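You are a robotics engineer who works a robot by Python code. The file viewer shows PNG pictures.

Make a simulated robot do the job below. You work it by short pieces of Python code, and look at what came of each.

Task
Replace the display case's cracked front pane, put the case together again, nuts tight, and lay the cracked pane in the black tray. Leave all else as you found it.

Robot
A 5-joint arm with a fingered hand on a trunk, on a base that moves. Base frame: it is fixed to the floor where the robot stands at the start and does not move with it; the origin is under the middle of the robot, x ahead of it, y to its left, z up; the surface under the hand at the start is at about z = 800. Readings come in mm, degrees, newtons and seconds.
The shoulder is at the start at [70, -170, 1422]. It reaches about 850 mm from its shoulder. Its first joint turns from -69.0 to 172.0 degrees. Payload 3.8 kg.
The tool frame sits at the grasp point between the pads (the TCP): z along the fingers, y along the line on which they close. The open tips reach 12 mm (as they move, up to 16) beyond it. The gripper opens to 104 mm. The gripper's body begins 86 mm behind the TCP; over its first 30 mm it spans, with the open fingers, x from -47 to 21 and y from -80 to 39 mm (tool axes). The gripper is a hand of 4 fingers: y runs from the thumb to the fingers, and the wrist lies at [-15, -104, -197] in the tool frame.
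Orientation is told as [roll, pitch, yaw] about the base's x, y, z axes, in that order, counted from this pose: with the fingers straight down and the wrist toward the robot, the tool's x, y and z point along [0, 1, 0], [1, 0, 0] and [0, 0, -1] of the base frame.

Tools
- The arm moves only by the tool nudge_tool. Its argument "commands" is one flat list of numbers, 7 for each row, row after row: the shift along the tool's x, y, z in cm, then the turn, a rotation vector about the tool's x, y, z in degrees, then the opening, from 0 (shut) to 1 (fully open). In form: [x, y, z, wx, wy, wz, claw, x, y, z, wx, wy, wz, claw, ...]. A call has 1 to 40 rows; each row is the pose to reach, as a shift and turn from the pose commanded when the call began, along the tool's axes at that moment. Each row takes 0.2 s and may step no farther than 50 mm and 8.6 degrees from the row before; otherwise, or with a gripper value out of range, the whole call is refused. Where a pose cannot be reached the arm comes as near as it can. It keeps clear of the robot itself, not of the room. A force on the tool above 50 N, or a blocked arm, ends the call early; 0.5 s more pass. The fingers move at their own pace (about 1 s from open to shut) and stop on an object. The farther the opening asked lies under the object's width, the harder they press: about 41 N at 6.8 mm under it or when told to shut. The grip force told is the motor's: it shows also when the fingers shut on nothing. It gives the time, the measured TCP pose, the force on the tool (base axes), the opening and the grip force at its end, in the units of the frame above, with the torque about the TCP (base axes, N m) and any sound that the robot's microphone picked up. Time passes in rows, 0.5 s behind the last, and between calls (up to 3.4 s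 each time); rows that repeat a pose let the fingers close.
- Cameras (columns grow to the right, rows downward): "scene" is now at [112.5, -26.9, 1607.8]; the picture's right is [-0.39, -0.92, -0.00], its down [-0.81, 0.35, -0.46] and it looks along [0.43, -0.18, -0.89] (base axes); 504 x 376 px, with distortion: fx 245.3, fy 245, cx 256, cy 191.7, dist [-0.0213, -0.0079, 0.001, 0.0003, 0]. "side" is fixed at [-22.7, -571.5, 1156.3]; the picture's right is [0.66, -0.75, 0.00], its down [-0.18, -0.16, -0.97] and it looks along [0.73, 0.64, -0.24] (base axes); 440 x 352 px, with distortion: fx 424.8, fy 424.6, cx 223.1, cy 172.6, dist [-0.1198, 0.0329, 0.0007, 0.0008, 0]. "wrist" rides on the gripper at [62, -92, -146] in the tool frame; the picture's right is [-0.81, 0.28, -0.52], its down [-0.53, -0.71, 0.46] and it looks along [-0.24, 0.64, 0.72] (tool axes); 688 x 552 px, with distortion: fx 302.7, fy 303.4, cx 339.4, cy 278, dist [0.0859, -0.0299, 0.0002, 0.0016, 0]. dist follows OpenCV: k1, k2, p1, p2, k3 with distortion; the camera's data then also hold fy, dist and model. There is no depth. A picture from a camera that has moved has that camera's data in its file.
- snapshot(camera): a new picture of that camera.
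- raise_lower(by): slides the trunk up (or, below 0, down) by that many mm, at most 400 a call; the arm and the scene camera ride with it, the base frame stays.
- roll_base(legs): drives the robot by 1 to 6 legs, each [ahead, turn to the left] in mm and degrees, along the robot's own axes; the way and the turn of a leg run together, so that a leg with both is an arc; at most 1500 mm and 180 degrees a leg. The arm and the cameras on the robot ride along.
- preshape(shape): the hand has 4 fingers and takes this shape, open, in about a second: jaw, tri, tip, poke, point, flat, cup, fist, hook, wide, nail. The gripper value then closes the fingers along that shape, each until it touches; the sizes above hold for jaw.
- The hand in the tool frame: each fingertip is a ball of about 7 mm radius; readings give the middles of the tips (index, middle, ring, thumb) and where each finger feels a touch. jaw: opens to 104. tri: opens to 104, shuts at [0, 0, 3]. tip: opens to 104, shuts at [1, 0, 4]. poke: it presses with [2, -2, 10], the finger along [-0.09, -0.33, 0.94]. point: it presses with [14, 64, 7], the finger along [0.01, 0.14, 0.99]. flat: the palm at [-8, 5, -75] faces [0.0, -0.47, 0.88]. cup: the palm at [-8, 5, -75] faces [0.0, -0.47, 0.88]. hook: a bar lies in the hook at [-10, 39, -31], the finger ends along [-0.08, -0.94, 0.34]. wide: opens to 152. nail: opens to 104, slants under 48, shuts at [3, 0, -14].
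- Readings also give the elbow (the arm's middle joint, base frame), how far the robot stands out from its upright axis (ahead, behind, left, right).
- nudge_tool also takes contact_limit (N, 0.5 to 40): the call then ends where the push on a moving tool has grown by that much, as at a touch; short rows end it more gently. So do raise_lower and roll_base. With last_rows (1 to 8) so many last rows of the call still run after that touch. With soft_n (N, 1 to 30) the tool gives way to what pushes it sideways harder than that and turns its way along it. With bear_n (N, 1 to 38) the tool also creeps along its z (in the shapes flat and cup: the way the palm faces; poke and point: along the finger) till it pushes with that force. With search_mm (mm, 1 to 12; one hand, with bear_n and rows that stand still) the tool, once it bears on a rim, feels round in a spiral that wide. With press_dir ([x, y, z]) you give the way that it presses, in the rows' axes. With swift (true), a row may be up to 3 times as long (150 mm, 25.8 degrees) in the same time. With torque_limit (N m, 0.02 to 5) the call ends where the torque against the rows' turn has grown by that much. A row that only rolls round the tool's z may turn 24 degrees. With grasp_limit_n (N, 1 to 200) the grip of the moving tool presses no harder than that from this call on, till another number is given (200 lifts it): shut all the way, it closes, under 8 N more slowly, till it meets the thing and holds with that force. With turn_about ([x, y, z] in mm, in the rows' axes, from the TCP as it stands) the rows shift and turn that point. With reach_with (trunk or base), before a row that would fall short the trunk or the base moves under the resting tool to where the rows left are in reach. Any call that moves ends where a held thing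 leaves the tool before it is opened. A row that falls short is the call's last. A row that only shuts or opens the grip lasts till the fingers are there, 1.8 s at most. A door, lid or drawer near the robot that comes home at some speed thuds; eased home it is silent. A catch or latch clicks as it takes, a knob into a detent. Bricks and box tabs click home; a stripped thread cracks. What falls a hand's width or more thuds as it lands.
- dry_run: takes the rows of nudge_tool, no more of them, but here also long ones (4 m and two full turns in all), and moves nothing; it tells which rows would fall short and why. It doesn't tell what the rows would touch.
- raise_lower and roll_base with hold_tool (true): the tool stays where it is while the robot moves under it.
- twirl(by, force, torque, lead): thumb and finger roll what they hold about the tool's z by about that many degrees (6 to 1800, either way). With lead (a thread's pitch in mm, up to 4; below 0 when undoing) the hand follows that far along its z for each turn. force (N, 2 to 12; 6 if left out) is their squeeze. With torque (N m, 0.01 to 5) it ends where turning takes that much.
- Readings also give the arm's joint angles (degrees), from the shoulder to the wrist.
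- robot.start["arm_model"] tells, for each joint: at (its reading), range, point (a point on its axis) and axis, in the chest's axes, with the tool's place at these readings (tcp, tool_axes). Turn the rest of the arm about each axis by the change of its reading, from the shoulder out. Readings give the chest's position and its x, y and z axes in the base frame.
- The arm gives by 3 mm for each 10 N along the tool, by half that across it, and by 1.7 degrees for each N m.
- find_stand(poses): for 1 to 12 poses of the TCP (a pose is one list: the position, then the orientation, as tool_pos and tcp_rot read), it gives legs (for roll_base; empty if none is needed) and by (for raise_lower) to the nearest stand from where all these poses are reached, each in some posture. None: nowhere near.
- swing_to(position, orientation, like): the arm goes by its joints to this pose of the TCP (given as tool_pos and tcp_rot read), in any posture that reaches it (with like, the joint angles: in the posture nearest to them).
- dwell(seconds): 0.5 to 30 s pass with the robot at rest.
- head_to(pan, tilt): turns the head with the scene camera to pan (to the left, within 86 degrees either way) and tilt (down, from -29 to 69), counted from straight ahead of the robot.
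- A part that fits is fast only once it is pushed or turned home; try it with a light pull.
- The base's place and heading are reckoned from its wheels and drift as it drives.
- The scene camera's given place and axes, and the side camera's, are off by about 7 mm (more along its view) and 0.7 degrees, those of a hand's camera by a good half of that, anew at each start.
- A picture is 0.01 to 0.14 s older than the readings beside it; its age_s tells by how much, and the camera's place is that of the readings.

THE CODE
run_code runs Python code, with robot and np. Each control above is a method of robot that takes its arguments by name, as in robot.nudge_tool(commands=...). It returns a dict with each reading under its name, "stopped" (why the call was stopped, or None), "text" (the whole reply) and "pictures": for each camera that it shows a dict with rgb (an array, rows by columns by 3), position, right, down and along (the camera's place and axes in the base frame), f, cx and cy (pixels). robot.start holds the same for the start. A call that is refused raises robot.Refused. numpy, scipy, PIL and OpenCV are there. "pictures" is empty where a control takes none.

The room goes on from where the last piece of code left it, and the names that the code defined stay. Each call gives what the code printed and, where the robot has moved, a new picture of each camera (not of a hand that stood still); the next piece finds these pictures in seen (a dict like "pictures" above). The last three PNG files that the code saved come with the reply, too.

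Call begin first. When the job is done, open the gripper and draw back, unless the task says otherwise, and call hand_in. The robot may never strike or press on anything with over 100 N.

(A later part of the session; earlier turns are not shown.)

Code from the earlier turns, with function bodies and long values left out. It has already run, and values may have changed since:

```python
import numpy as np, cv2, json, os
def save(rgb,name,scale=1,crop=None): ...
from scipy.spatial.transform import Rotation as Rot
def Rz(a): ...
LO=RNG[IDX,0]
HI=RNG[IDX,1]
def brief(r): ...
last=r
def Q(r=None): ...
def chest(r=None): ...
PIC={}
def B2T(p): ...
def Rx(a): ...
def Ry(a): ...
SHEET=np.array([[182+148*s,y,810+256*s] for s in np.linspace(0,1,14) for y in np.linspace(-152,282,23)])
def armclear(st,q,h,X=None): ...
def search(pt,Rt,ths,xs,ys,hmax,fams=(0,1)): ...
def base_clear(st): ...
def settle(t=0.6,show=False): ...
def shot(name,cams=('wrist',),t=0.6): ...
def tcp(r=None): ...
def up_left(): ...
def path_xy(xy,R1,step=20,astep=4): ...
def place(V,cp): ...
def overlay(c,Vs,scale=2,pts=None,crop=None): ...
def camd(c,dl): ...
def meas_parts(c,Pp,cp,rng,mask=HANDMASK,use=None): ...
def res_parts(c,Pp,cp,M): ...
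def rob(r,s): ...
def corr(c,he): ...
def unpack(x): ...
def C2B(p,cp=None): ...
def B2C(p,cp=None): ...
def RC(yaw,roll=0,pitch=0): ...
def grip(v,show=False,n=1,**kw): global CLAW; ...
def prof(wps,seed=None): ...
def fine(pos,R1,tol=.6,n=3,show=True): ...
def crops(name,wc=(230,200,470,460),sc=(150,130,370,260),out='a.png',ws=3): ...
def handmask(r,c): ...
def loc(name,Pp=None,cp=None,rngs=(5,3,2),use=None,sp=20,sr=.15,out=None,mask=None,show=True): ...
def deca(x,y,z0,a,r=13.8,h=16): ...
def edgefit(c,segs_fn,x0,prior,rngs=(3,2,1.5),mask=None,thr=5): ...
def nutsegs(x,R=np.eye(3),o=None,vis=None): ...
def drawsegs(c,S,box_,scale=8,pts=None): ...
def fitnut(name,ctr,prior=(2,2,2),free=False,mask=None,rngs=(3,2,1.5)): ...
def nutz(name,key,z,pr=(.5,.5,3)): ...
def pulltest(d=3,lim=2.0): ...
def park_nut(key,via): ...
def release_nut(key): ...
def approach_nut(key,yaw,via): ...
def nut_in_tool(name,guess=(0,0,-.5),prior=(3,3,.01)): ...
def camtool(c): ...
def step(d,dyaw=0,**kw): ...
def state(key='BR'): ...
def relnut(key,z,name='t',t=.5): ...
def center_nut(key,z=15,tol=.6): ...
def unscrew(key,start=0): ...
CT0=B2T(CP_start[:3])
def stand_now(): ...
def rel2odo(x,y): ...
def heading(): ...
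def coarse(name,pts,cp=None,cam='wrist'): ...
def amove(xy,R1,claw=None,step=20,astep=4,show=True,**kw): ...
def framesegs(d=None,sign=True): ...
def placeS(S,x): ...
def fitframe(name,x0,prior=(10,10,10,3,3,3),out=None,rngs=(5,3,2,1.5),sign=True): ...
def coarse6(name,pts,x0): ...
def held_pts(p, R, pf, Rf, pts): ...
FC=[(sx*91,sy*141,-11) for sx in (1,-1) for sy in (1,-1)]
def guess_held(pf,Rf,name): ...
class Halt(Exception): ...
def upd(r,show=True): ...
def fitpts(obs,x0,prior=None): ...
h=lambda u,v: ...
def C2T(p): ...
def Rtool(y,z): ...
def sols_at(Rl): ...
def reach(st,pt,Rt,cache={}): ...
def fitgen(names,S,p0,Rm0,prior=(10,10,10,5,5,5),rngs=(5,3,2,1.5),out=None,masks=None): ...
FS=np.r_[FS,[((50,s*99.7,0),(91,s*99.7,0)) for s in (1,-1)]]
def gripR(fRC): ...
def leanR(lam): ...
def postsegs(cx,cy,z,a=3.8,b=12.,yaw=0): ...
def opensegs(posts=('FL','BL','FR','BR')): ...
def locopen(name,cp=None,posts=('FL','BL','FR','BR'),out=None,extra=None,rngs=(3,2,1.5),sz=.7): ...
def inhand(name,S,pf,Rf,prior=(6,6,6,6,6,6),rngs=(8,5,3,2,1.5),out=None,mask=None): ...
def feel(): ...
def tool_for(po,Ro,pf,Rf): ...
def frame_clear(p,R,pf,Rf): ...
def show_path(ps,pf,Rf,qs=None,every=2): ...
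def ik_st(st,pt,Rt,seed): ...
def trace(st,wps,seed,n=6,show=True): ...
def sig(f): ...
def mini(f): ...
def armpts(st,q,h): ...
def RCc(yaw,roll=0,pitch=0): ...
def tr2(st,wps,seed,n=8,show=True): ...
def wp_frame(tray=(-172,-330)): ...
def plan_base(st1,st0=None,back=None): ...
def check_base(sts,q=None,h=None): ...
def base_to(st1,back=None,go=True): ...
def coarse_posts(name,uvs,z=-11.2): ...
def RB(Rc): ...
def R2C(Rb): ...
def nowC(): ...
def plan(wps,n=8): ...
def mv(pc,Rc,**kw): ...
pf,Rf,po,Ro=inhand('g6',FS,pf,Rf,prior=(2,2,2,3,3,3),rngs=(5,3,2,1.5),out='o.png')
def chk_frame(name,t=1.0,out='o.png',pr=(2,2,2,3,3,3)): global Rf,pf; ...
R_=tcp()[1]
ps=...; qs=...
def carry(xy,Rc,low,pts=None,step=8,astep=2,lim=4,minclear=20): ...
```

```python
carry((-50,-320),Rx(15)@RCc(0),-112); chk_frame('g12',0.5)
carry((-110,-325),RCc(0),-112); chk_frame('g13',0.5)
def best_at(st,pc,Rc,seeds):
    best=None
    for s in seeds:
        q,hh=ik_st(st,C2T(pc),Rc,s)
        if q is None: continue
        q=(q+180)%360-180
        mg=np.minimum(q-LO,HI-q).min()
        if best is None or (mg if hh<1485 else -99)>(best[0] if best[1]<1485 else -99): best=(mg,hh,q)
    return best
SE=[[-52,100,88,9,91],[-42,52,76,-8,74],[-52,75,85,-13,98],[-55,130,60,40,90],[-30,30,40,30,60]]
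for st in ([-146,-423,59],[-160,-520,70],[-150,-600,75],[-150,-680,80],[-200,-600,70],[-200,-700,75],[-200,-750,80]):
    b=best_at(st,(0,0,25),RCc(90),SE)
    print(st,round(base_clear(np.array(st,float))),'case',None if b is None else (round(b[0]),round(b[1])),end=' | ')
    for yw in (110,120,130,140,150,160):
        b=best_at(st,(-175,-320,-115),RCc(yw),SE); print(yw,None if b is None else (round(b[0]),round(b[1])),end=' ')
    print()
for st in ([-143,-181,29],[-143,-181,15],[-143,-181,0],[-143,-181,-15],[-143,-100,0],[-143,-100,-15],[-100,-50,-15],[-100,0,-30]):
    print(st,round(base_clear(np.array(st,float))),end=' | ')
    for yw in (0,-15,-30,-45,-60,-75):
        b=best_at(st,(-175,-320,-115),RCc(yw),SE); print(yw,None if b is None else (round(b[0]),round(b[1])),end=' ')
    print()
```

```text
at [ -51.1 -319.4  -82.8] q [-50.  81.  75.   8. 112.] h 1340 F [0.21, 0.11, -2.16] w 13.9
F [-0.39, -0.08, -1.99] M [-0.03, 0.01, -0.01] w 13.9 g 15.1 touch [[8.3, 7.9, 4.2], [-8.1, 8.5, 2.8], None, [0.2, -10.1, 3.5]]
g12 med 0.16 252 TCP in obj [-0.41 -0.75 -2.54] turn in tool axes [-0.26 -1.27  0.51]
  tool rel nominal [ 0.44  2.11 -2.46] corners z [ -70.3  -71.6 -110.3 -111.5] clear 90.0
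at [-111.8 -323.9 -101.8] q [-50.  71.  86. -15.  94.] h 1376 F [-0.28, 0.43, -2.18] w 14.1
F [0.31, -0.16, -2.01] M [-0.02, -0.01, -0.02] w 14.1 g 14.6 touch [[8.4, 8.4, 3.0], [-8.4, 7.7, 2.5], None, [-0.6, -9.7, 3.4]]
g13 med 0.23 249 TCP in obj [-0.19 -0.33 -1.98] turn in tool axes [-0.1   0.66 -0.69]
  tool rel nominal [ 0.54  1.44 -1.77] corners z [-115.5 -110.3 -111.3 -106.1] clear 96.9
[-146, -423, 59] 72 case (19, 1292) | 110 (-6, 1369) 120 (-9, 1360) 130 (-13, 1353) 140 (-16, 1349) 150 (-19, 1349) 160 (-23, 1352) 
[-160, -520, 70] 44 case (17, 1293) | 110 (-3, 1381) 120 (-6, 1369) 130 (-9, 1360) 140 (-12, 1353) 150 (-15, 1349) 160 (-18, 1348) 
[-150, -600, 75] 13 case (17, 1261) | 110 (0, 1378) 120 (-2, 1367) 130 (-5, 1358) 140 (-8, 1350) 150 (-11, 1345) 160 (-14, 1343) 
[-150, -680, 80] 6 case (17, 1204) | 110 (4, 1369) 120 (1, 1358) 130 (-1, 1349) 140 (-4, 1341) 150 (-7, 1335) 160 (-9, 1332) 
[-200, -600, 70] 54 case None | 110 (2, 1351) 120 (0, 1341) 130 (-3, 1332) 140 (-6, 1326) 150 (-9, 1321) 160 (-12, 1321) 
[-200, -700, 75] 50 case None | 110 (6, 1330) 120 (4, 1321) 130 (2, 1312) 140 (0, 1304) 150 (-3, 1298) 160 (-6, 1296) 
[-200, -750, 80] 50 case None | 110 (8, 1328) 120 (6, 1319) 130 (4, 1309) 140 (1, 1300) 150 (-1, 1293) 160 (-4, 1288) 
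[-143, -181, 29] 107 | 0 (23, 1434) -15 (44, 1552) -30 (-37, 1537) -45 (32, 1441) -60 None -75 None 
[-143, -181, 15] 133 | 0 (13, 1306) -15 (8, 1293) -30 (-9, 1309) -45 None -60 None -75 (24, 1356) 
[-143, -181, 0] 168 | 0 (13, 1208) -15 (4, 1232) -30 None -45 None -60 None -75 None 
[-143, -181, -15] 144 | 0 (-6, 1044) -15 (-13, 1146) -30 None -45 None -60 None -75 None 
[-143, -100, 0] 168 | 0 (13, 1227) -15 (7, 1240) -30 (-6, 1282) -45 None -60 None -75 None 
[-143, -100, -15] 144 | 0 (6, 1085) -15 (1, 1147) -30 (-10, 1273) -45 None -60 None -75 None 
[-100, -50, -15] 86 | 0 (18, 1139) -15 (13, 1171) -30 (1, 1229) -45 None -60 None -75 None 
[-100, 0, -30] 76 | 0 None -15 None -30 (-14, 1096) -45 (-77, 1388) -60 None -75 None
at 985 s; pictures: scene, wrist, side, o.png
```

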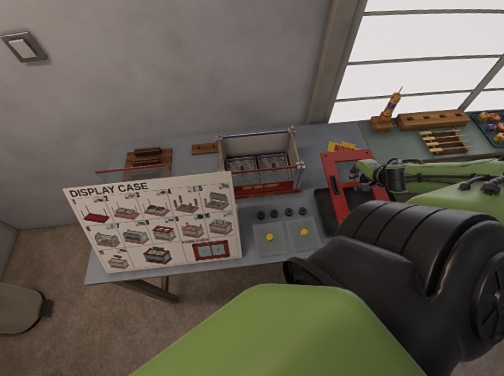

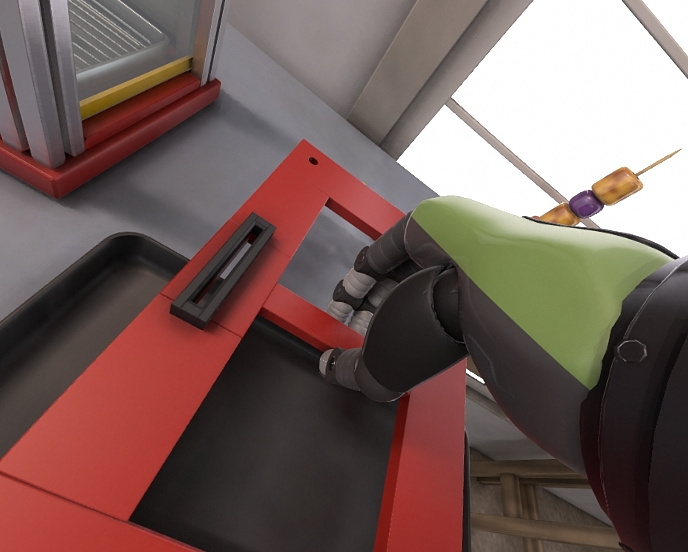

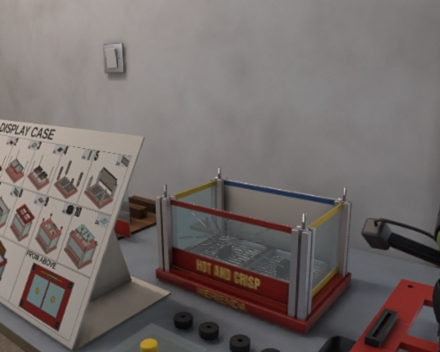

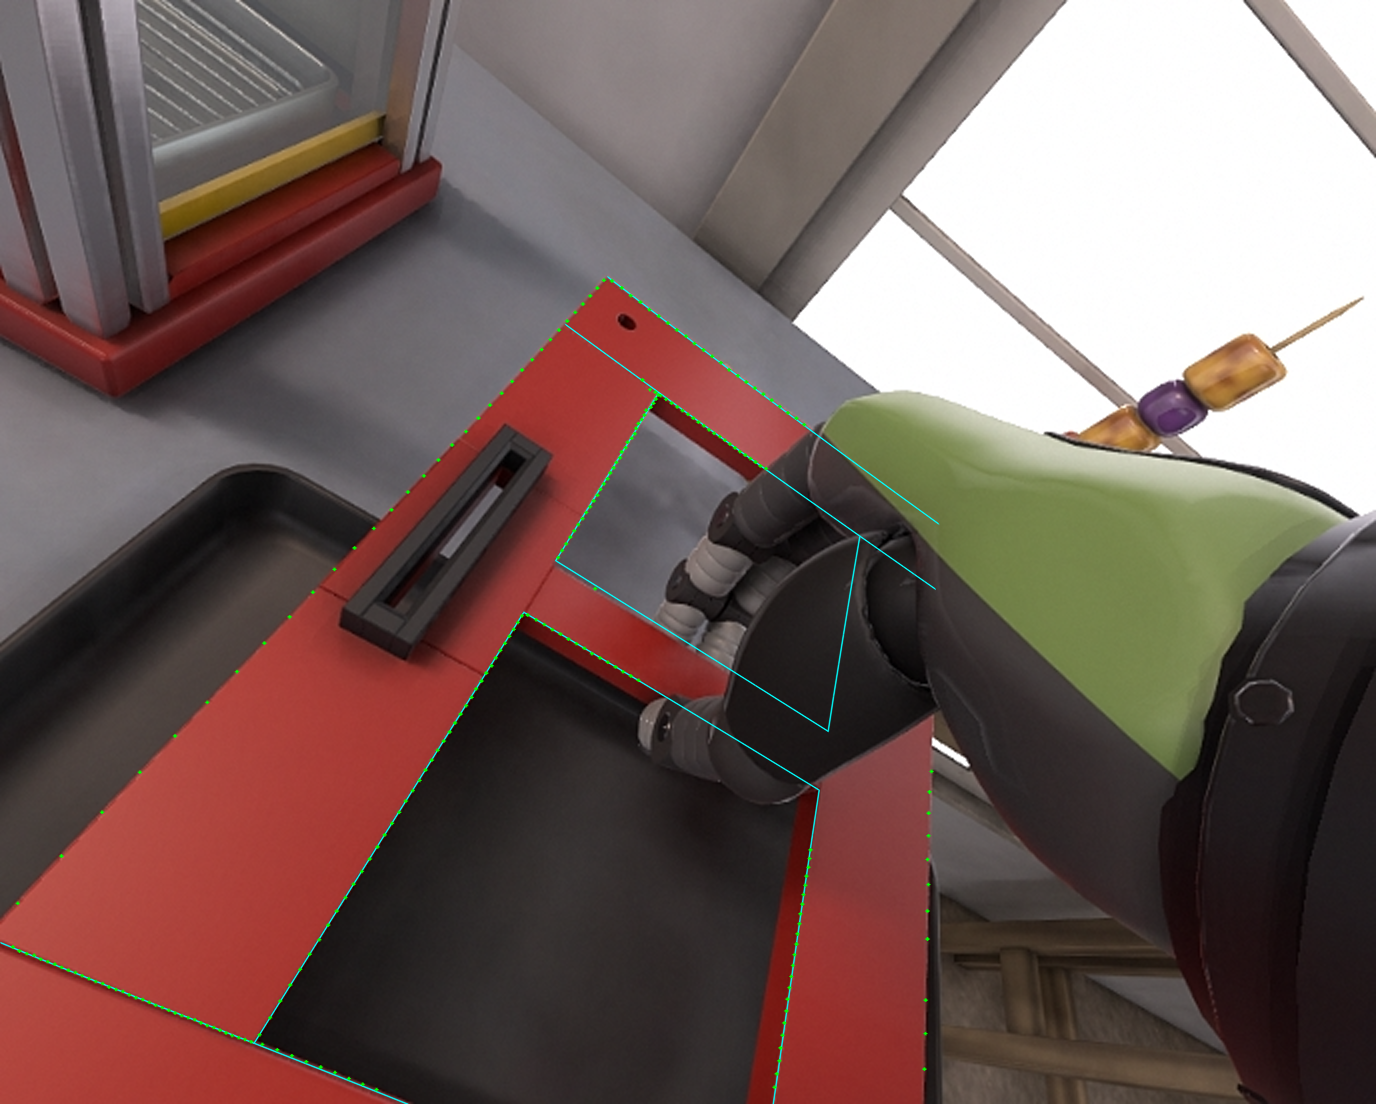

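```python
def srch(pc,Rc,ths,hmax=1440,xs=range(-460,-20,30),ys=range(-1300,700,30),k=3,tag=''):
    o=search(C2T(pc),Rc,ths,xs,ys,hmax)
    if len(o)==0: print(tag,'none'); return o
    o=o[(o[:,7]>30)&(o[:,8:13].min(1)>30)]
    if len(o)==0: print(tag,'none clear'); return o
    o=o[np.argsort(-o[:,6])]
    for row in o[:k]: print(tag,'fam',int(row[1]),'st',row[2:5].round(),'h',round(row[5]),'mg',round(row[6]),'bc',round(row[7]),'ac',round(row[8:13].min()),'q',row[13:].round())
    return o
for yw in (-15,-30,-45,-60,-90): srch((-175,-320,-115),RCc(yw),range(-45,60,15),1470,tag=f'lay{yw}')
for yw in (180,165,150,135,120,90): srch((-175,-320,-115),RCc(yw),range(45,151,15),1470,tag=f're{yw}')
srch((0,0,25),RCc(-90),range(-60,181,15),1470,tag='case-90',k=8);
```

```text
lay-15 fam 1 st [-310. -430.   45.] h 1467 mg 57 bc 154 ac 288 q [ -9.  35.  69. -44.  71.]
lay-15 fam 1 st [-310. -460.   45.] h 1440 mg 57 bc 152 ac 289 q [ -9.  35.  77. -52.  71.]
lay-15 fam 1 st [-340. -460.   45.] h 1457 mg 56 bc 124 ac 287 q [ -1.  33.  65. -46.  66.]
lay-30 fam 1 st [-340. -400.   45.] h 1462 mg 59 bc 124 ac 272 q [ -3.  36.  61. -50.  80.]
lay-30 fam 1 st [-370. -430.   45.] h 1437 mg 58 bc 94 ac 269 q [  4.  36.  60. -54.  76.]
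lay-30 fam 1 st [-280. -310.   30.] h 1437 mg 57 bc 192 ac 271 q [ -6.  34.  75. -53.  69.]
lay-45 fam 1 st [-280. -250.   30.] h 1448 mg 59 bc 223 ac 261 q [ -3.  36.  66. -54.  80.]
lay-45 fam 1 st [-190. -160.   15.] h 1442 mg 58 bc 180 ac 261 q [ -7.  35.  75. -52.  70.]
lay-45 fam 1 st [-220. -160.   15.] h 1443 mg 56 bc 210 ac 261 q [ -0.  33.  68. -50.  66.]
lay-60 fam 1 st [-190. -100.   15.] h 1452 mg 59 bc 180 ac 258 q [ -2.  36.  63. -53.  79.]
lay-60 fam 1 st [-160. -100.   15.] h 1459 mg 58 bc 150 ac 261 q [ -8.  37.  67. -52.  83.]
lay-60 fam 1 st [-70. -40.   0.] h 1446 mg 58 bc 95 ac 260 q [ -7.  35.  74. -51.  70.]
lay-90 fam 1 st [-70.  50.   0.] h 1432 mg 52 bc 66 ac 224 q [  7.  37.  54. -60.  86.]
lay-90 fam 1 st [-100.   50.    0.] h 1403 mg 51 bc 87 ac 225 q [ 12.  38.  54. -64.  83.]
lay-90 fam 1 st [-40.  20.   0.] h 1437 mg 50 bc 65 ac 232 q [ -2.  37.  66. -65.  91.]
re180 fam 0 st [ -100. -1120.   105.] h 988 mg 15 bc 56 ac 339 q [-51. 124.  40.  94.  62.]
re180 fam 0 st [ -130. -1030.    90.] h 975 mg 14 bc 60 ac 339 q [-45. 133.  58.  88.  59.]
re180 fam 0 st [ -130. -1000.    90.] h 1104 mg 12 bc 60 ac 339 q [-54. 128.  68.  72.  50.]
re165 fam 0 st [ -160. -1030.    90.] h 1011 mg 19 bc 90 ac 344 q [-46. 128.  59.  78.  67.]
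re165 fam 0 st [ -130. -1030.    90.] h 1045 mg 19 bc 60 ac 344 q [-46. 128.  68.  69.  67.]
re165 fam 0 st [-130. -880.   75.] h 1134 mg 16 bc 50 ac 345 q [-50. 131.  92.  50.  55.]
re150 fam 0 st [ -220. -1030.    90.] h 955 mg 22 bc 150 ac 351 q [-44. 125.  45.  85.  79.]
re150 fam 0 st [ -130. -1030.    90.] h 1097 mg 20 bc 60 ac 350 q [-46. 123.  76.  52.  75.]
re150 fam 0 st [ -190. -1030.    90.] h 1049 mg 19 bc 120 ac 351 q [-47. 122.  60.  68.  75.]
re135 fam 0 st [ -130. -1060.    90.] h 1082 mg 22 bc 60 ac 358 q [-44. 124.  78.  43.  89.]
re135 fam 0 st [ -190. -1060.    90.] h 1038 mg 22 bc 120 ac 357 q [-44. 123.  63.  58.  89.]
re135 fam 0 st [ -160. -1060.    90.] h 1065 mg 22 bc 90 ac 356 q [-44. 123.  71.  50.  89.]
re120 fam 0 st [ -190. -1090.    90.] h 1040 mg 22 bc 120 ac 363 q [-44. 125.  66.  46. 102.]
re120 fam 0 st [ -160. -1090.    90.] h 1063 mg 22 bc 90 ac 363 q [-44. 125.  74.  38. 103.]
re120 fam 0 st [-130. -910.   75.] h 1150 mg 22 bc 50 ac 363 q [-44. 123. 106.  14.  88.]
re90 fam 0 st [ -160. -1090.   135.] h 1404 mg 23 bc 65 ac 369 q [-43.  56.  36.  23.  90.]
re90 fam 0 st [-280. -640.   45.] h 1131 mg 23 bc 121 ac 369 q [-43. 124. 100.  21.  90.]
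re90 fam 0 st [-430. -520.   45.] h 981 mg 22 bc 34 ac 370 q [-44. 124.  49.  72.  89.]
case-90 fam 1 st [-190.  140.   30.] h 1459 mg 33 bc 116 ac 102 q [ 28.  43.  42. -82.  95.]
case-90 fam 1 st [-220.  200.   30.] h 1369 mg 32 bc 112 ac 88 q [ 39.  51.  35. -83.  84.]
case-90 fam 1 st [-190.  170.   30.] h 1467 mg 32 bc 101 ac 102 q [ 30.  44.  34. -76.  93.]
case-90 fam 1 st [-250.  -10.   45.] h 1459 mg 29 bc 198 ac 102 q [ 33.  44.  31. -84. 104.]
case-90 fam 1 st [-220.  230.   30.] h 1345 mg 29 bc 97 ac 86 q [ 43.  54.  31. -81.  80.]
case-90 fam 1 st [-220.  260.   30.] h 1268 mg 28 bc 102 ac 64 q [ 48.  59.  34. -87.  73.]
case-90 fam 1 st [-220.  170.   30.] h 1376 mg 28 bc 127 ac 84 q [ 36.  48.  41. -87.  87.]
case-90 fam 1 st [-190.  110.   30.] h 1441 mg 25 bc 131 ac 91 q [ 27.  42.  51. -90.  97.]
at 985 s; pictures: none, as the robot has not moved
```

```python
Rfr=Rz(90-3)            # frame x (holder) to the left
carry((-176,-322),Rfr@Rf,-122)
chk_frame('g14',0.6)
carry((-176,-322),Rfr@Rf,-124)
shot('g15',('wrist','scene')); print(B2C(held_pts(*tcp(),pf,Rf,FC)).round(1))
save(PIC['g15']['scene']['rgb'],'s.png',3,crop=(200,100,460,280))
```

```text
at [-174.5 -322.3 -115. ] q [-44.  54.  81. -11.  78.] h 1431 F [-0.18, -0.02, -1.79] w 14.1
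F [-0.29, -0.12, -2.38] M [-0.01, -0.02, 0.0] w 14.1 g 15.4 touch [[7.6, 8.5, 3.5], [-7.9, 8.0, 2.6], None, [-0.3, -10.1, 3.6]]
g14 med 0.2 241 TCP in obj [-0.12 -0.37 -1.88] turn in tool axes [0.12 0.1  0.21]
  tool rel nominal [ 0.42  1.34 -1.99] corners z [-124.6 -124.1 -124.1 -123.6] clear 98.7
at [-176.5 -322.4 -114.1] q [-45.  54.  81. -12.  78.] h 1431 F [-0.03, -0.01, -2.08] w 14.1
[[-312.5 -223.4 -122.8]
 [ -31.  -239.3 -123.8]
 [-322.8 -405.1 -122.6]
 [ -41.3 -421.  -123.7]]
at 997 s; pictures: scene, wrist, side, o.png, s.png
```

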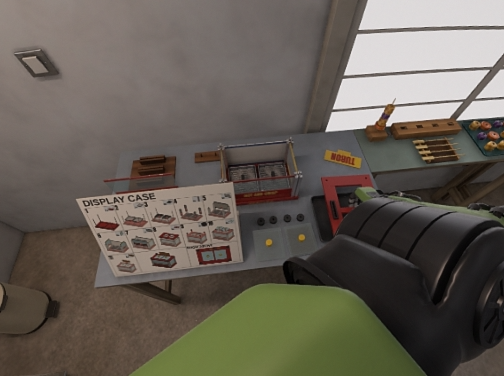

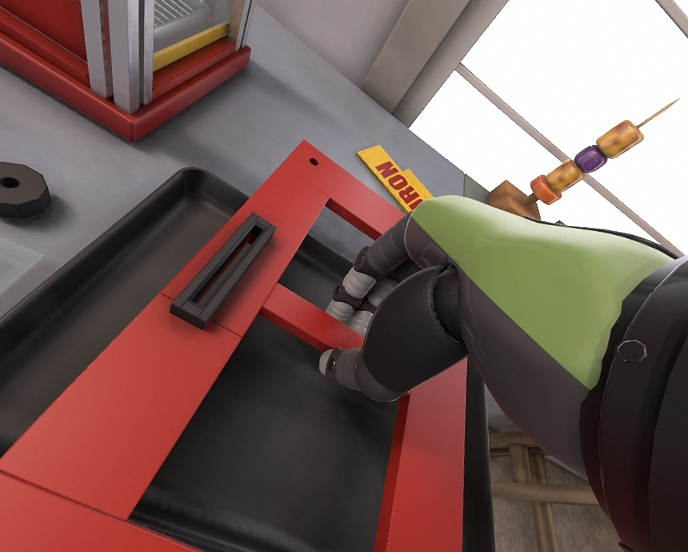

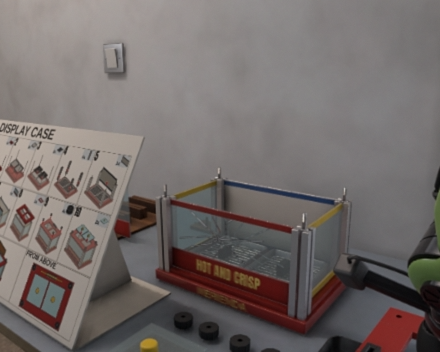

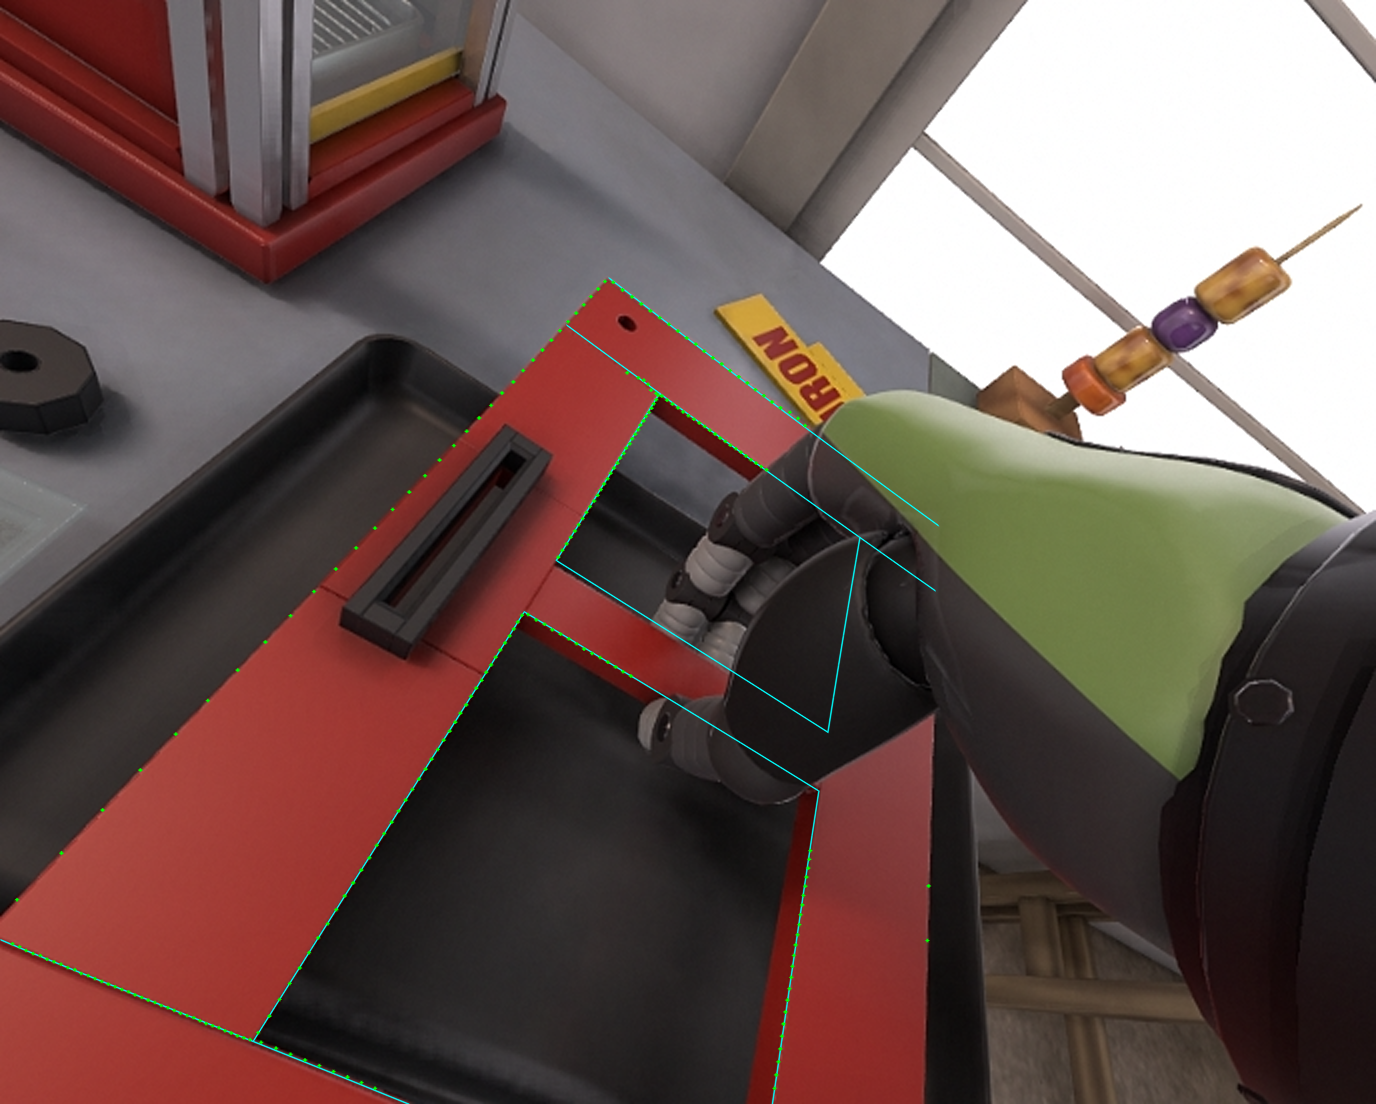

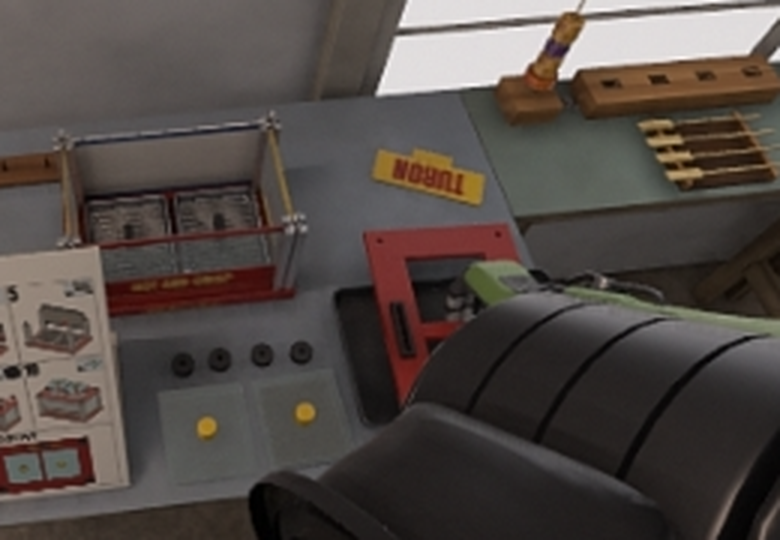

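```python
def lower_till(maxd,stepd=2.0,first=0,fz=-0.5,t=0.8,verbose=True):
    z0=tcp()[0][2]
    if first>0: upd(robot.raise_lower(by=-float(first),contact_limit=2),False); settle(0.5)
    while True:
        settle(t); F=last['mean force']; p=B2C(tcp()[0])
        if verbose: print('  z',p[2].round(1),'F',F,'M',last['moment'])
        if F[2]>fz or z0-tcp()[0][2]>maxd: return F
        upd(robot.raise_lower(by=-stepd),False)
lower_till(25,2.0,first=9,fz=-0.4)
shot('g16'); save(PIC['g16']['wrist']['rgb'],'w.png',1.5)
```

```text
z -123.9 F [-0.05, -0.12, -2.29] M [0.0, 0.03, 0.0]
  z -125.6 F [-0.04, -0.03, -2.26] M [0.02, -0.01, 0.0]
  z -128.0 F [0.15, 0.17, -2.12] M [0.04, -0.01, -0.01]
  z -130.0 F [0.12, 0.2, -1.81] M [-0.01, -0.01, -0.01]
  z -130.4 F [-0.54, -1.17, 3.27] M [-0.01, 0.0, -0.01]
at 1006 s; pictures: scene, wrist, side, w.png
```

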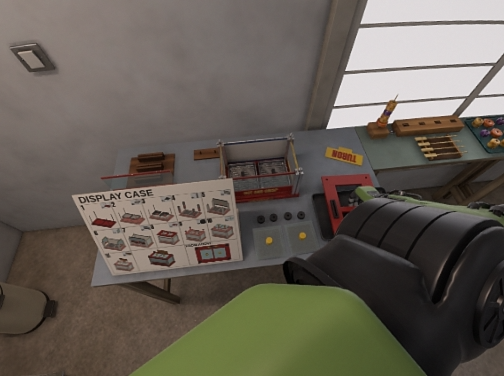

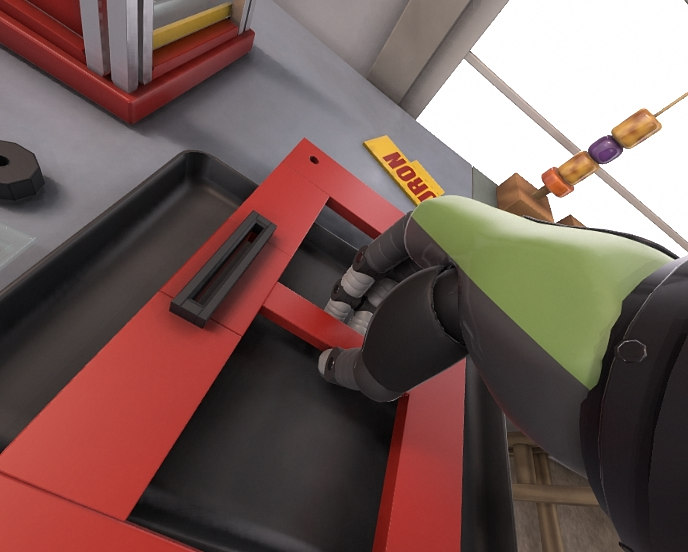

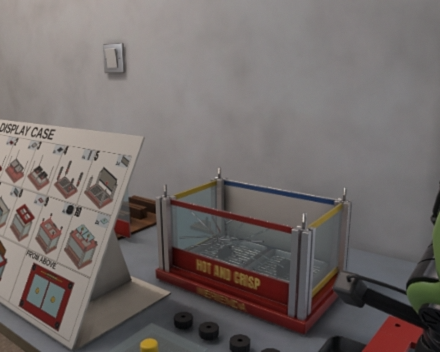

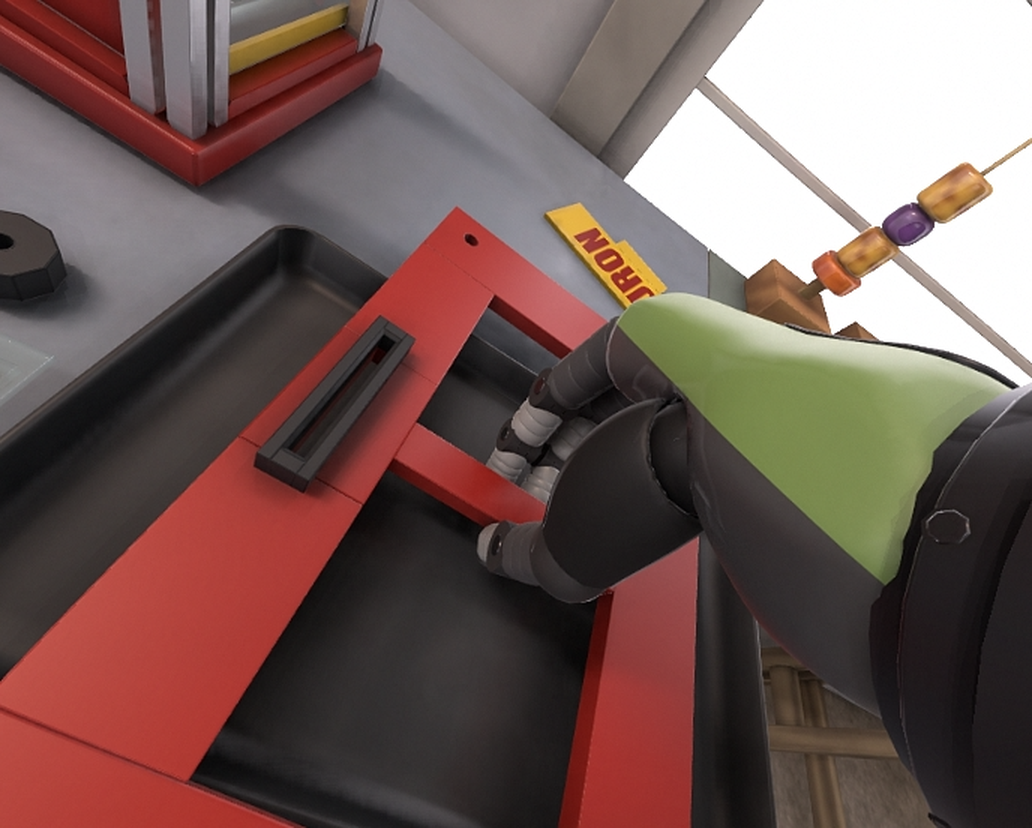

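```python
upd(robot.raise_lower(by=1.0),False); settle(0.8); print(last['mean force'])
FPARK=(B2C(held_pts(*tcp(),pf,Rf,[(0,0,0)])[0]), R2C(tcp()[1]@Rf.T)); print(FPARK)
grip(0.42); settle(0.8); feel()
upd(robot.raise_lower(by=min(72,up_left()),contact_limit=3),False); settle(0.6)
shot('g17',('wrist','scene')); print(nowC()[0])
fq,fQ=fitgen(['g17'],FS,C2B(FPARK[0]),RB(FPARK[1]),prior=(3,3,1,1,1,2),out='o.png'); print(B2C(fq),R2C(fQ))
FPARK=(B2C(fq),R2C(fQ))
```

```text
[0.25, -0.39, 1.53]
(array([-176.92, -322.01, -128.04]), array([[ 0.05, -1.  ,  0.01],
       [ 1.  ,  0.05,  0.  ],
       [-0.  ,  0.01,  1.  ]]))
F [0.12, 0.12, 0.08] M [0.03, 0.01, -0.02] w 43.8 g 0.0 touch None
[-175.84 -323.22  -57.9 ]
g17 [ 0.01  0.05  0.08  0.72 -0.19 -0.25] med 0.2 293
[-176.9  -321.96 -127.96] [[ 0.06 -1.    0.  ]
 [ 1.    0.06 -0.01]
 [ 0.01  0.    1.  ]]
at 1016 s; pictures: scene, wrist, side, o.png
```

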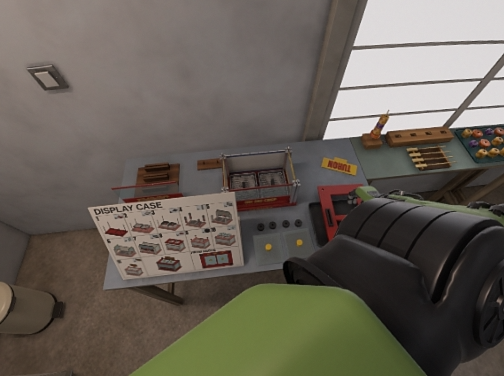

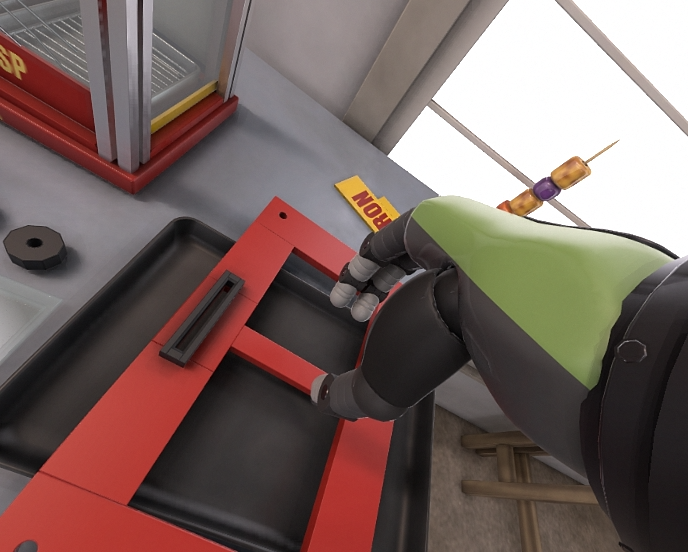

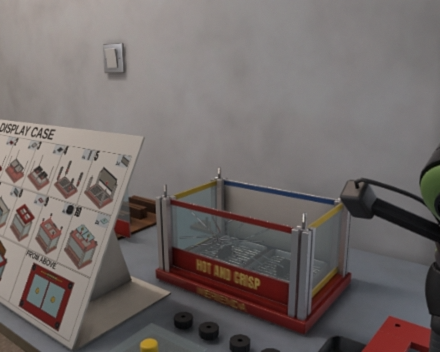

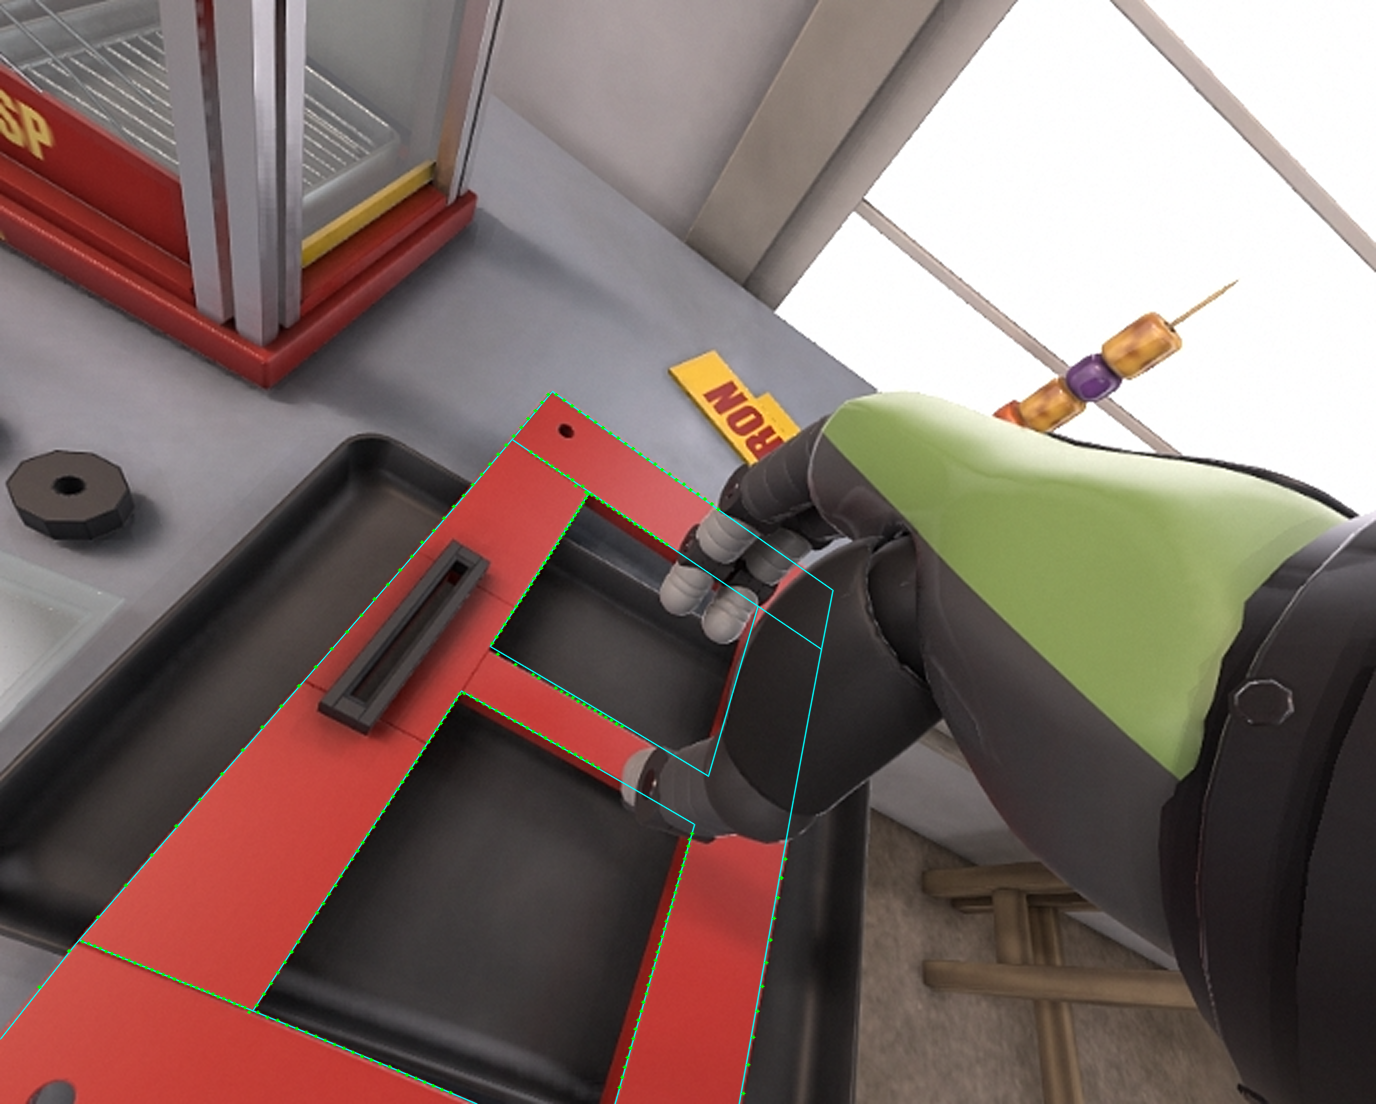

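```python
import time
t0=time.time()
def both(roll,ths=range(-15,76,10),xs=range(-460,-20,20),ys=range(-400,600,20)):
    Rc=RCc(0,roll)
    A_=search(C2T((-75,0,-26)),Rc,ths,xs,ys,1488-150)
    B_=search(C2T((0.5,430,-53)),Rc,ths,xs,ys,1488-60)
    f=lambda o:o[(o[:,7]>30)&(o[:,6]>5)] if len(o) else o
    return f(A_),f(B_)
SR={}
for roll in (-30,-15,0,15,30):
    A_,B_=both(roll); SR[roll]=(A_,B_)
    print('roll',roll,len(A_),len(B_),round(time.time()-t0))
    for nm_,o in (('case',A_),('rack',B_)):
        for fam in (0,1):
            oo=o[o[:,1]==fam] if len(o) else o
            if len(oo)==0: continue
            sc_=np.minimum(oo[:,6]*3,oo[:,8:13].min(1)*2+10)
            row=oo[np.argmax(sc_)]
            print('   ',nm_,'fam',fam,len(oo),'st',row[2:5].round(),'h',round(row[5]),'mg',round(row[6]),'bc',round(row[7]),'ac',row[8:13].round(),'q',row[13:].round())
    if len(A_) and len(B_):
        da={(r_[1],r_[2],r_[3],r_[4]):r_ for r_ in A_}
        cm=[(min(da[k][6],r_[6]),min(da[k][8:13].min(),r_[8:13].min()),*k,da[k][5],r_[5]) for r_ in B_ for k in [(r_[1],r_[2],r_[3],r_[4])] if k in da]
        if cm: print('    common',np.array(sorted(cm,key=lambda c:-min(c[0]*2,c[1])))[:4].round())
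```

```text
roll -30 351 432 6
    case fam 0 10 st [-180.  420.   35.] h 1325 mg 6 bc 45 ac [221.   7. -30. -14.  40.] q [-60.  80.  39.   8.  93.]
    case fam 1 341 st [-200.  300.  -15.] h 1338 mg 36 bc 77 ac [213.   6. -29. -13.  41.] q [ 45.  13.  48. -48. -31.]
    rack fam 1 432 st [-120.   80.   75.] h 1412 mg 21 bc 40 ac [ 48.   1.   8.  69. 109.] q [-10.  44.  88. -94.  66.]
roll -15 250 412 10
    case fam 0 49 st [-180.  400.   25.] h 1288 mg 5 bc 62 ac [230.  30.   4. -21.  48.] q [-61.  93.  42.  22. 106.]
    case fam 1 201 st [ -80. -140.   35.] h 1293 mg 7 bc 36 ac [215.  29.   3. -20.  47.] q [ -10.   36.  137. -107.   43.]
    rack fam 1 412 st [-320.   40.   75.] h 1405 mg 11 bc 240 ac [193.  11.  15.  49. 104.] q [ 37.  47.  13. -43.  43.]
roll 0 505 334 15
    case fam 0 398 st [-300.  240.   35.] h 1267 mg 5 bc 180 ac [251.  68.  43.  -1.  67.] q [-61.  96.  40.  30. 126.]
    case fam 1 107 st [-100. -100.    5.] h 1232 mg 7 bc 116 ac [101.  67.  46.   1.  70.] q [  18.    3.  127. -108.    5.]
    rack fam 0 28 st [-240.  460.   75.] h 1428 mg 16 bc 43 ac [204.  17.  17.  40. 102.] q [-50.  56.  28.  17. 118.]
    rack fam 1 306 st [-280. -100.   75.] h 1407 mg 15 bc 200 ac [176.  13.  18.  41. 103.] q [ 42.  40.  17. -41.  53.]
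roll 15 1053 796 21
    case fam 0 1027 st [-180.  140.    5.] h 1188 mg 21 bc 94 ac [302. 105.  76.  35.  89.] q [-45. 126.  89.  12. 140.]
    case fam 1 26 st [-160. -400.   45.] h 1334 mg 32 bc 88 ac [313. 106.  77.  36.  89.] q [  7.  18. 111. -83.  54.]
    rack fam 0 591 st [-180.  420.   35.] h 1312 mg 13 bc 45 ac [217.  13.  14.  42. 106.] q [-53.  98.  86.  -6. 135.]
    rack fam 1 205 st [-280.  -80.   55.] h 1399 mg 7 bc 211 ac [180.   5.  11.  40. 104.] q [ 54.  23.   9. -28.  46.]
    common [[  11.   13.    0. -140.  320.   35. 1324. 1298.]
 [  10.   13.    0. -160.  300.   35. 1330. 1284.]
 [   8.   13.    0. -200.  280.   35. 1307. 1265.]
 [   9.   13.    0. -200.  300.   35. 1267. 1269.]]
roll 30 1190 972 27
    case fam 0 1190 st [-120.   40.    5.] h 1182 mg 29 bc 103 ac [297. 143. 105.  73. 108.] q [-37. 117. 109.   4. 142.]
    rack fam 0 839 st [-140.   20.   65.] h 1293 mg 9 bc 62 ac [166.   5.   6.  41. 110.] q [-51.  96. 109. -41. 163.]
    rack fam 1 133 st [-200. -280.   75.] h 1400 mg 18 bc 120 ac [131. -13.   4.  39. 108.] q [ 43.  29.  20. -24.  73.]
    common [[  22.    1.    0. -140.  260.   35. 1328. 1245.]
 [  17.    1.    0. -160.  240.   35. 1334. 1217.]
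 [  14.    1.    0. -180.  240.   35. 1310. 1204.]
 [  10.   -0.    0. -180.  220.   45. 1332. 1280.]]
at 1016 s; pictures: none, as the robot has not moved
```

```python
def both2(Rc,ths,xs=range(-460,-20,20),ys=range(-1100,600,20)):
    A_=search(C2T((-75,0,-26)),Rc,ths,xs,ys,1488-150)
    B_=search(C2T((0.5,430,-53)),Rc,ths,xs,ys,1488-60)
    f=lambda o:o[(o[:,7]>30)&(o[:,6]>5)] if len(o) else o
    return f(A_),f(B_)
t0=time.time()
for roll in (-30,-15,0,15,30):
    A_,B_=both2(Rx(roll)@RCc(180),range(70,181,10)); SR[180,roll]=(A_,B_)
    print('roll',roll,len(A_),len(B_),round(time.time()-t0))
    for nm_,o in (('case',A_),('rack',B_)):
        for fam in (0,1):
            oo=o[o[:,1]==fam] if len(o) else o
            if len(oo)==0: continue
            sc_=np.minimum(oo[:,6]*3,oo[:,8:13].min(1))
            for row in oo[np.argsort(-sc_)[:2]]:
                print('   ',nm_,'fam',fam,len(oo),'st',row[2:5].round(),'h',round(row[5]),'mg',round(row[6]),'bc',round(row[7]),'ac',row[8:13].round(),'q',row[13:].round())
print(SHEET.shape,SHEET.min(0)-CT0,SHEET.max(0)-CT0)
```

```text
roll -30 0 0 7
roll -15 0 0 13
roll 0 5 1 19
    case fam 0 5 st [-180. -520.   70.] h 1095 mg 9 bc 62 ac [209. 137.  76. 135. 141.] q [-57. 137.  47.  99.  38.]
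    case fam 0 5 st [-160. -540.   70.] h 1047 mg 7 bc 37 ac [219. 141.  77. 136. 142.] q [-51. 140.  50. 101.  43.]
    rack fam 0 1 st [-120.  -80.   70.] h 1063 mg 7 bc 40 ac [ 24.  55. 139. 190. 202.] q [-59. 136.  42. 103.  37.]
roll 15 43 29 25
    case fam 0 43 st [-180. -520.   70.] h 1121 mg 17 bc 62 ac [269. 172.  89. 155. 151.] q [-49. 129.  60.  85.  29.]
    case fam 0 43 st [-180. -600.   80.] h 1040 mg 17 bc 47 ac [249. 167.  89. 155. 151.] q [-46. 127.  43.  98.  38.]
    rack fam 0 29 st [-120.  -80.   70.] h 1093 mg 15 bc 40 ac [ 53.  95. 139. 190. 203.] q [-51. 128.  56.  88.  28.]
    rack fam 0 29 st [-140.  -60.   70.] h 1098 mg 12 bc 60 ac [ 52.  82. 141. 192. 204.] q [-54. 126.  50.  92.  25.]
roll 30 209 177 33
    case fam 0 209 st [-180. -620.   80.] h 1047 mg 27 bc 43 ac [310. 200. 107. 179. 154.] q [-37. 120.  54.  86.  30.]
    case fam 0 209 st [-200. -520.   70.] h 1068 mg 25 bc 81 ac [296. 199. 106. 179. 154.] q [-39. 122.  60.  86.  23.]
    rack fam 0 177 st [-140.  -60.   70.] h 1111 mg 20 bc 60 ac [ 56.  88. 141. 191. 206.] q [-46. 117.  59.  83.  15.]
    rack fam 0 177 st [-120. -140.   80.] h 1146 mg 19 bc 41 ac [ 68. 104. 141. 191. 206.] q [-47. 111.  57.  78.  17.]
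(322, 3) [-302.89   73.93 -152.36] [-154.89  507.93  103.64]
at 1016 s; pictures: none, as the robot has not moved
```

```python
def lay_wps(yaw,roll,sgn,ths=(0,15,30,45,60,72),yc=-320):
    xb=-243 if sgn>0 else -117
    return [(np.array([xb,yc,-158])+Ry(sgn*t)@[0,0,106],Ry(sgn*t)@Rx(roll)@RCc(yaw)) for t in ths]
def path_search(wps,ths,xs,ys,k0=0,hlo=700,hhi=1480,n=2,tag='',top=3,maxc=400):
    o=search(C2T(wps[k0][0]),wps[k0][1],ths,xs,ys,hhi)
    if len(o)==0: print(tag,'no start'); return []
    o=o[(o[:,7]>30)&(o[:,6]>5)]
    if len(o)>maxc: o=o[np.random.default_rng(0).choice(len(o),maxc,replace=False)]
    out=[]
    for row in o:
        st=row[2:5]
        a=tr2(st,wps[k0:],row[13:],n=n,show=False)
        if a is None: continue
        if k0>0:
            b=tr2(st,wps[k0::-1],row[13:],n=n,show=False)
            if b is None: continue
            a=np.r_[b[::-1],a]
        if a[:,5].max()>hhi or a[:,5].min()<hlo or np.abs(np.diff(a[:,:5],axis=0)).max()>22: continue
        out.append((a[:,6].min(),st,a,row[7]))
    out.sort(key=lambda t:-t[0])
    if not out: print(tag,'none of',len(o))
    for mg,st,a,bc in out[:top]: print(tag,'st',st,'mg',round(mg),'bc',round(bc),'h',a[:,5].min().round(),a[:,5].max().round(),'q0',a[0,:5].round(),'q1',a[-1,:5].round())
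    return out
t0=time.time()
for yaw,roll,sgn in ((0,0,-1),(0,20,-1),(180,20,-1),(180,30,-1),(0,20,1),(0,0,1),(180,25,1)):
    path_search(lay_wps(yaw,roll,sgn),range(-30,151,15),range(-460,-20,40),range(-1300,400,40),k0=2,tag=f'yaw{yaw} roll{roll} sgn{sgn}',top=2,maxc=80); print('   ',round(time.time()-t0))
```

```text
yaw0 roll0 sgn-1 st [-60. -20. -15.] mg 17 bc 46 h 1169.0 1298.0 q0 [-46. 130.  93.   9. 119.] q1 [-2. 34. 40. 75. 37.]
yaw0 roll0 sgn-1 st [ -60. -100.  -15.] mg 11 bc 61 h 1164.0 1322.0 q0 [-44. 136. 108.  -5. 125.] q1 [-9. 27. 52. 70. 29.]
    12
yaw0 roll20 sgn-1 st [-140. -140.    0.] mg 23 bc 165 h 1195.0 1329.0 q0 [-43. 116.  93.  14. 129.] q1 [-5. 33. 37. 83. 42.]
yaw0 roll20 sgn-1 st [-60. -60. -15.] mg 19 bc 61 h 1074.0 1206.0 q0 [-34. 128.  89.  34. 133.] q1 [-12.  45.  64.  70.  54.]
    20
yaw180 roll20 sgn-1 none of 4
    22
yaw180 roll30 sgn-1 st [-180. -620.   45.] mg -15 bc 82 h 1085.0 1288.0 q0 [-49. 128.  87.  67.   1.] q1 [-55. 137. 159. -74. -25.]
yaw180 roll30 sgn-1 st [-140. -620.   45.] mg -25 bc 42 h 1057.0 1290.0 q0 [-52. 127.  96.  57.  -1.] q1 [-58. 154. 169. -85.  -8.]
    32
yaw0 roll20 sgn1 st [-140. -260.    0.] mg -12 bc 165 h 1082.0 1279.0 q0 [-49.  99. 125. -19. 112.] q1 [-76. 159.  48.  91. 178.]
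yaw0 roll20 sgn1 st [-100. -300.    0.] mg -13 bc 125 h 1111.0 1276.0 q0 [-50.  94. 135. -30. 106.] q1 [-71. 160.  69.  76. 181.]
    33
yaw0 roll0 sgn1 none of 10
    35
yaw180 roll25 sgn1 st [-140. -940.   90.] mg 8 bc 70 h 900.0 1298.0 q0 [-54. 105.  98.  30.  19.] q1 [ 12.  73.  49. 107.  86.]
yaw180 roll25 sgn1 st [ -100. -1060.   105.] mg 6 bc 56 h 901.0 1299.0 q0 [-51.  99.  87.  33.  26.] q1 [ 15.  75.  33. 109.  85.]
    41
at 1016 s; pictures: none, as the robot has not moved
```

```python
def eval_st(st,wps,seed,n=2):
    a=tr2(st,wps,seed,n=n,show=False)
    if a is None: return None
    ac=np.array([armclear(st,r_[:5],r_[5]) for r_ in a])
    return a,ac
t0=time.time(); res_=[]
for roll in (12,16,20,25):
  Rc=RCc(0,roll); Rp=Ry(5)@Rc
  wps=[((-75,0,-24),Rc),((-75,0,115),Rc),((0,150,135),Rc),((20,300,100),Rc),((51,430,0),Rc),((51,430,-51),Rc),((2,430,-51),Rp)]
  for th in (20,25,30,35,40,45):
    for x in (-120,-150,-180,-210,-240):
      for y in range(200,401,30):
        st=np.array([x,y,th],float); bc=base_clear(st)
        if bc<30: continue
        e=eval_st(st,wps,[-55,100,50,20,125],n=1)
        if e is None: continue
        a,ac=e
        res_.append((roll,x,y,th,bc,a[:,6].min(),a[:,5].max(),ac[0].min(),ac[-1].min(),ac[-2].min()))
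res_=np.array(res_); print(len(res_),time.time()-t0)
m_=res_[res_[:,6]<1485]; sc_=np.minimum(np.minimum(m_[:,5]*2,m_[:,7]),m_[:,8]); print(m_[np.argsort(-sc_)[:15]].round())
```

```text
398 40.38808846473694
[[  20. -150.  350.   25.   32.   14. 1442.   48.   28.   46.]
 [  20. -180.  320.   30.   62.   12. 1450.   48.   28.   46.]
 [  25. -150.  320.   30.   33.   15. 1474.   61.   23.   41.]
 [  25. -180.  290.   35.   66.   13. 1480.   61.   23.   41.]
 [  25. -210.  260.   40.  103.   11. 1482.   61.   23.   39.]
 [  25. -150.  320.   25.   35.   10. 1440.   61.   23.   39.]
 [  16. -150.  350.   25.   32.   10. 1455.   38.   32.   52.]
 [  20. -150.  320.   25.   35.    9. 1456.   48.   28.   48.]
 [  20. -210.  290.   35.   96.    9. 1454.   48.   28.   44.]
 [  16. -150.  350.   30.   41.    9. 1485.   38.   32.   53.]
 [  16. -150.  320.   25.   35.    8. 1467.   38.   32.   53.]
 [  12. -150.  380.   20.   34.    8. 1419.   28.   34.   54.]
 [  20. -150.  350.   20.   33.    8. 1405.   48.   28.   43.]
 [  25. -180.  290.   30.   65.    8. 1449.   61.   23.   38.]
 [  16. -150.  350.   20.   33.    8. 1420.   38.   32.   49.]]
at 1016 s; pictures: none, as the robot has not moved
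```

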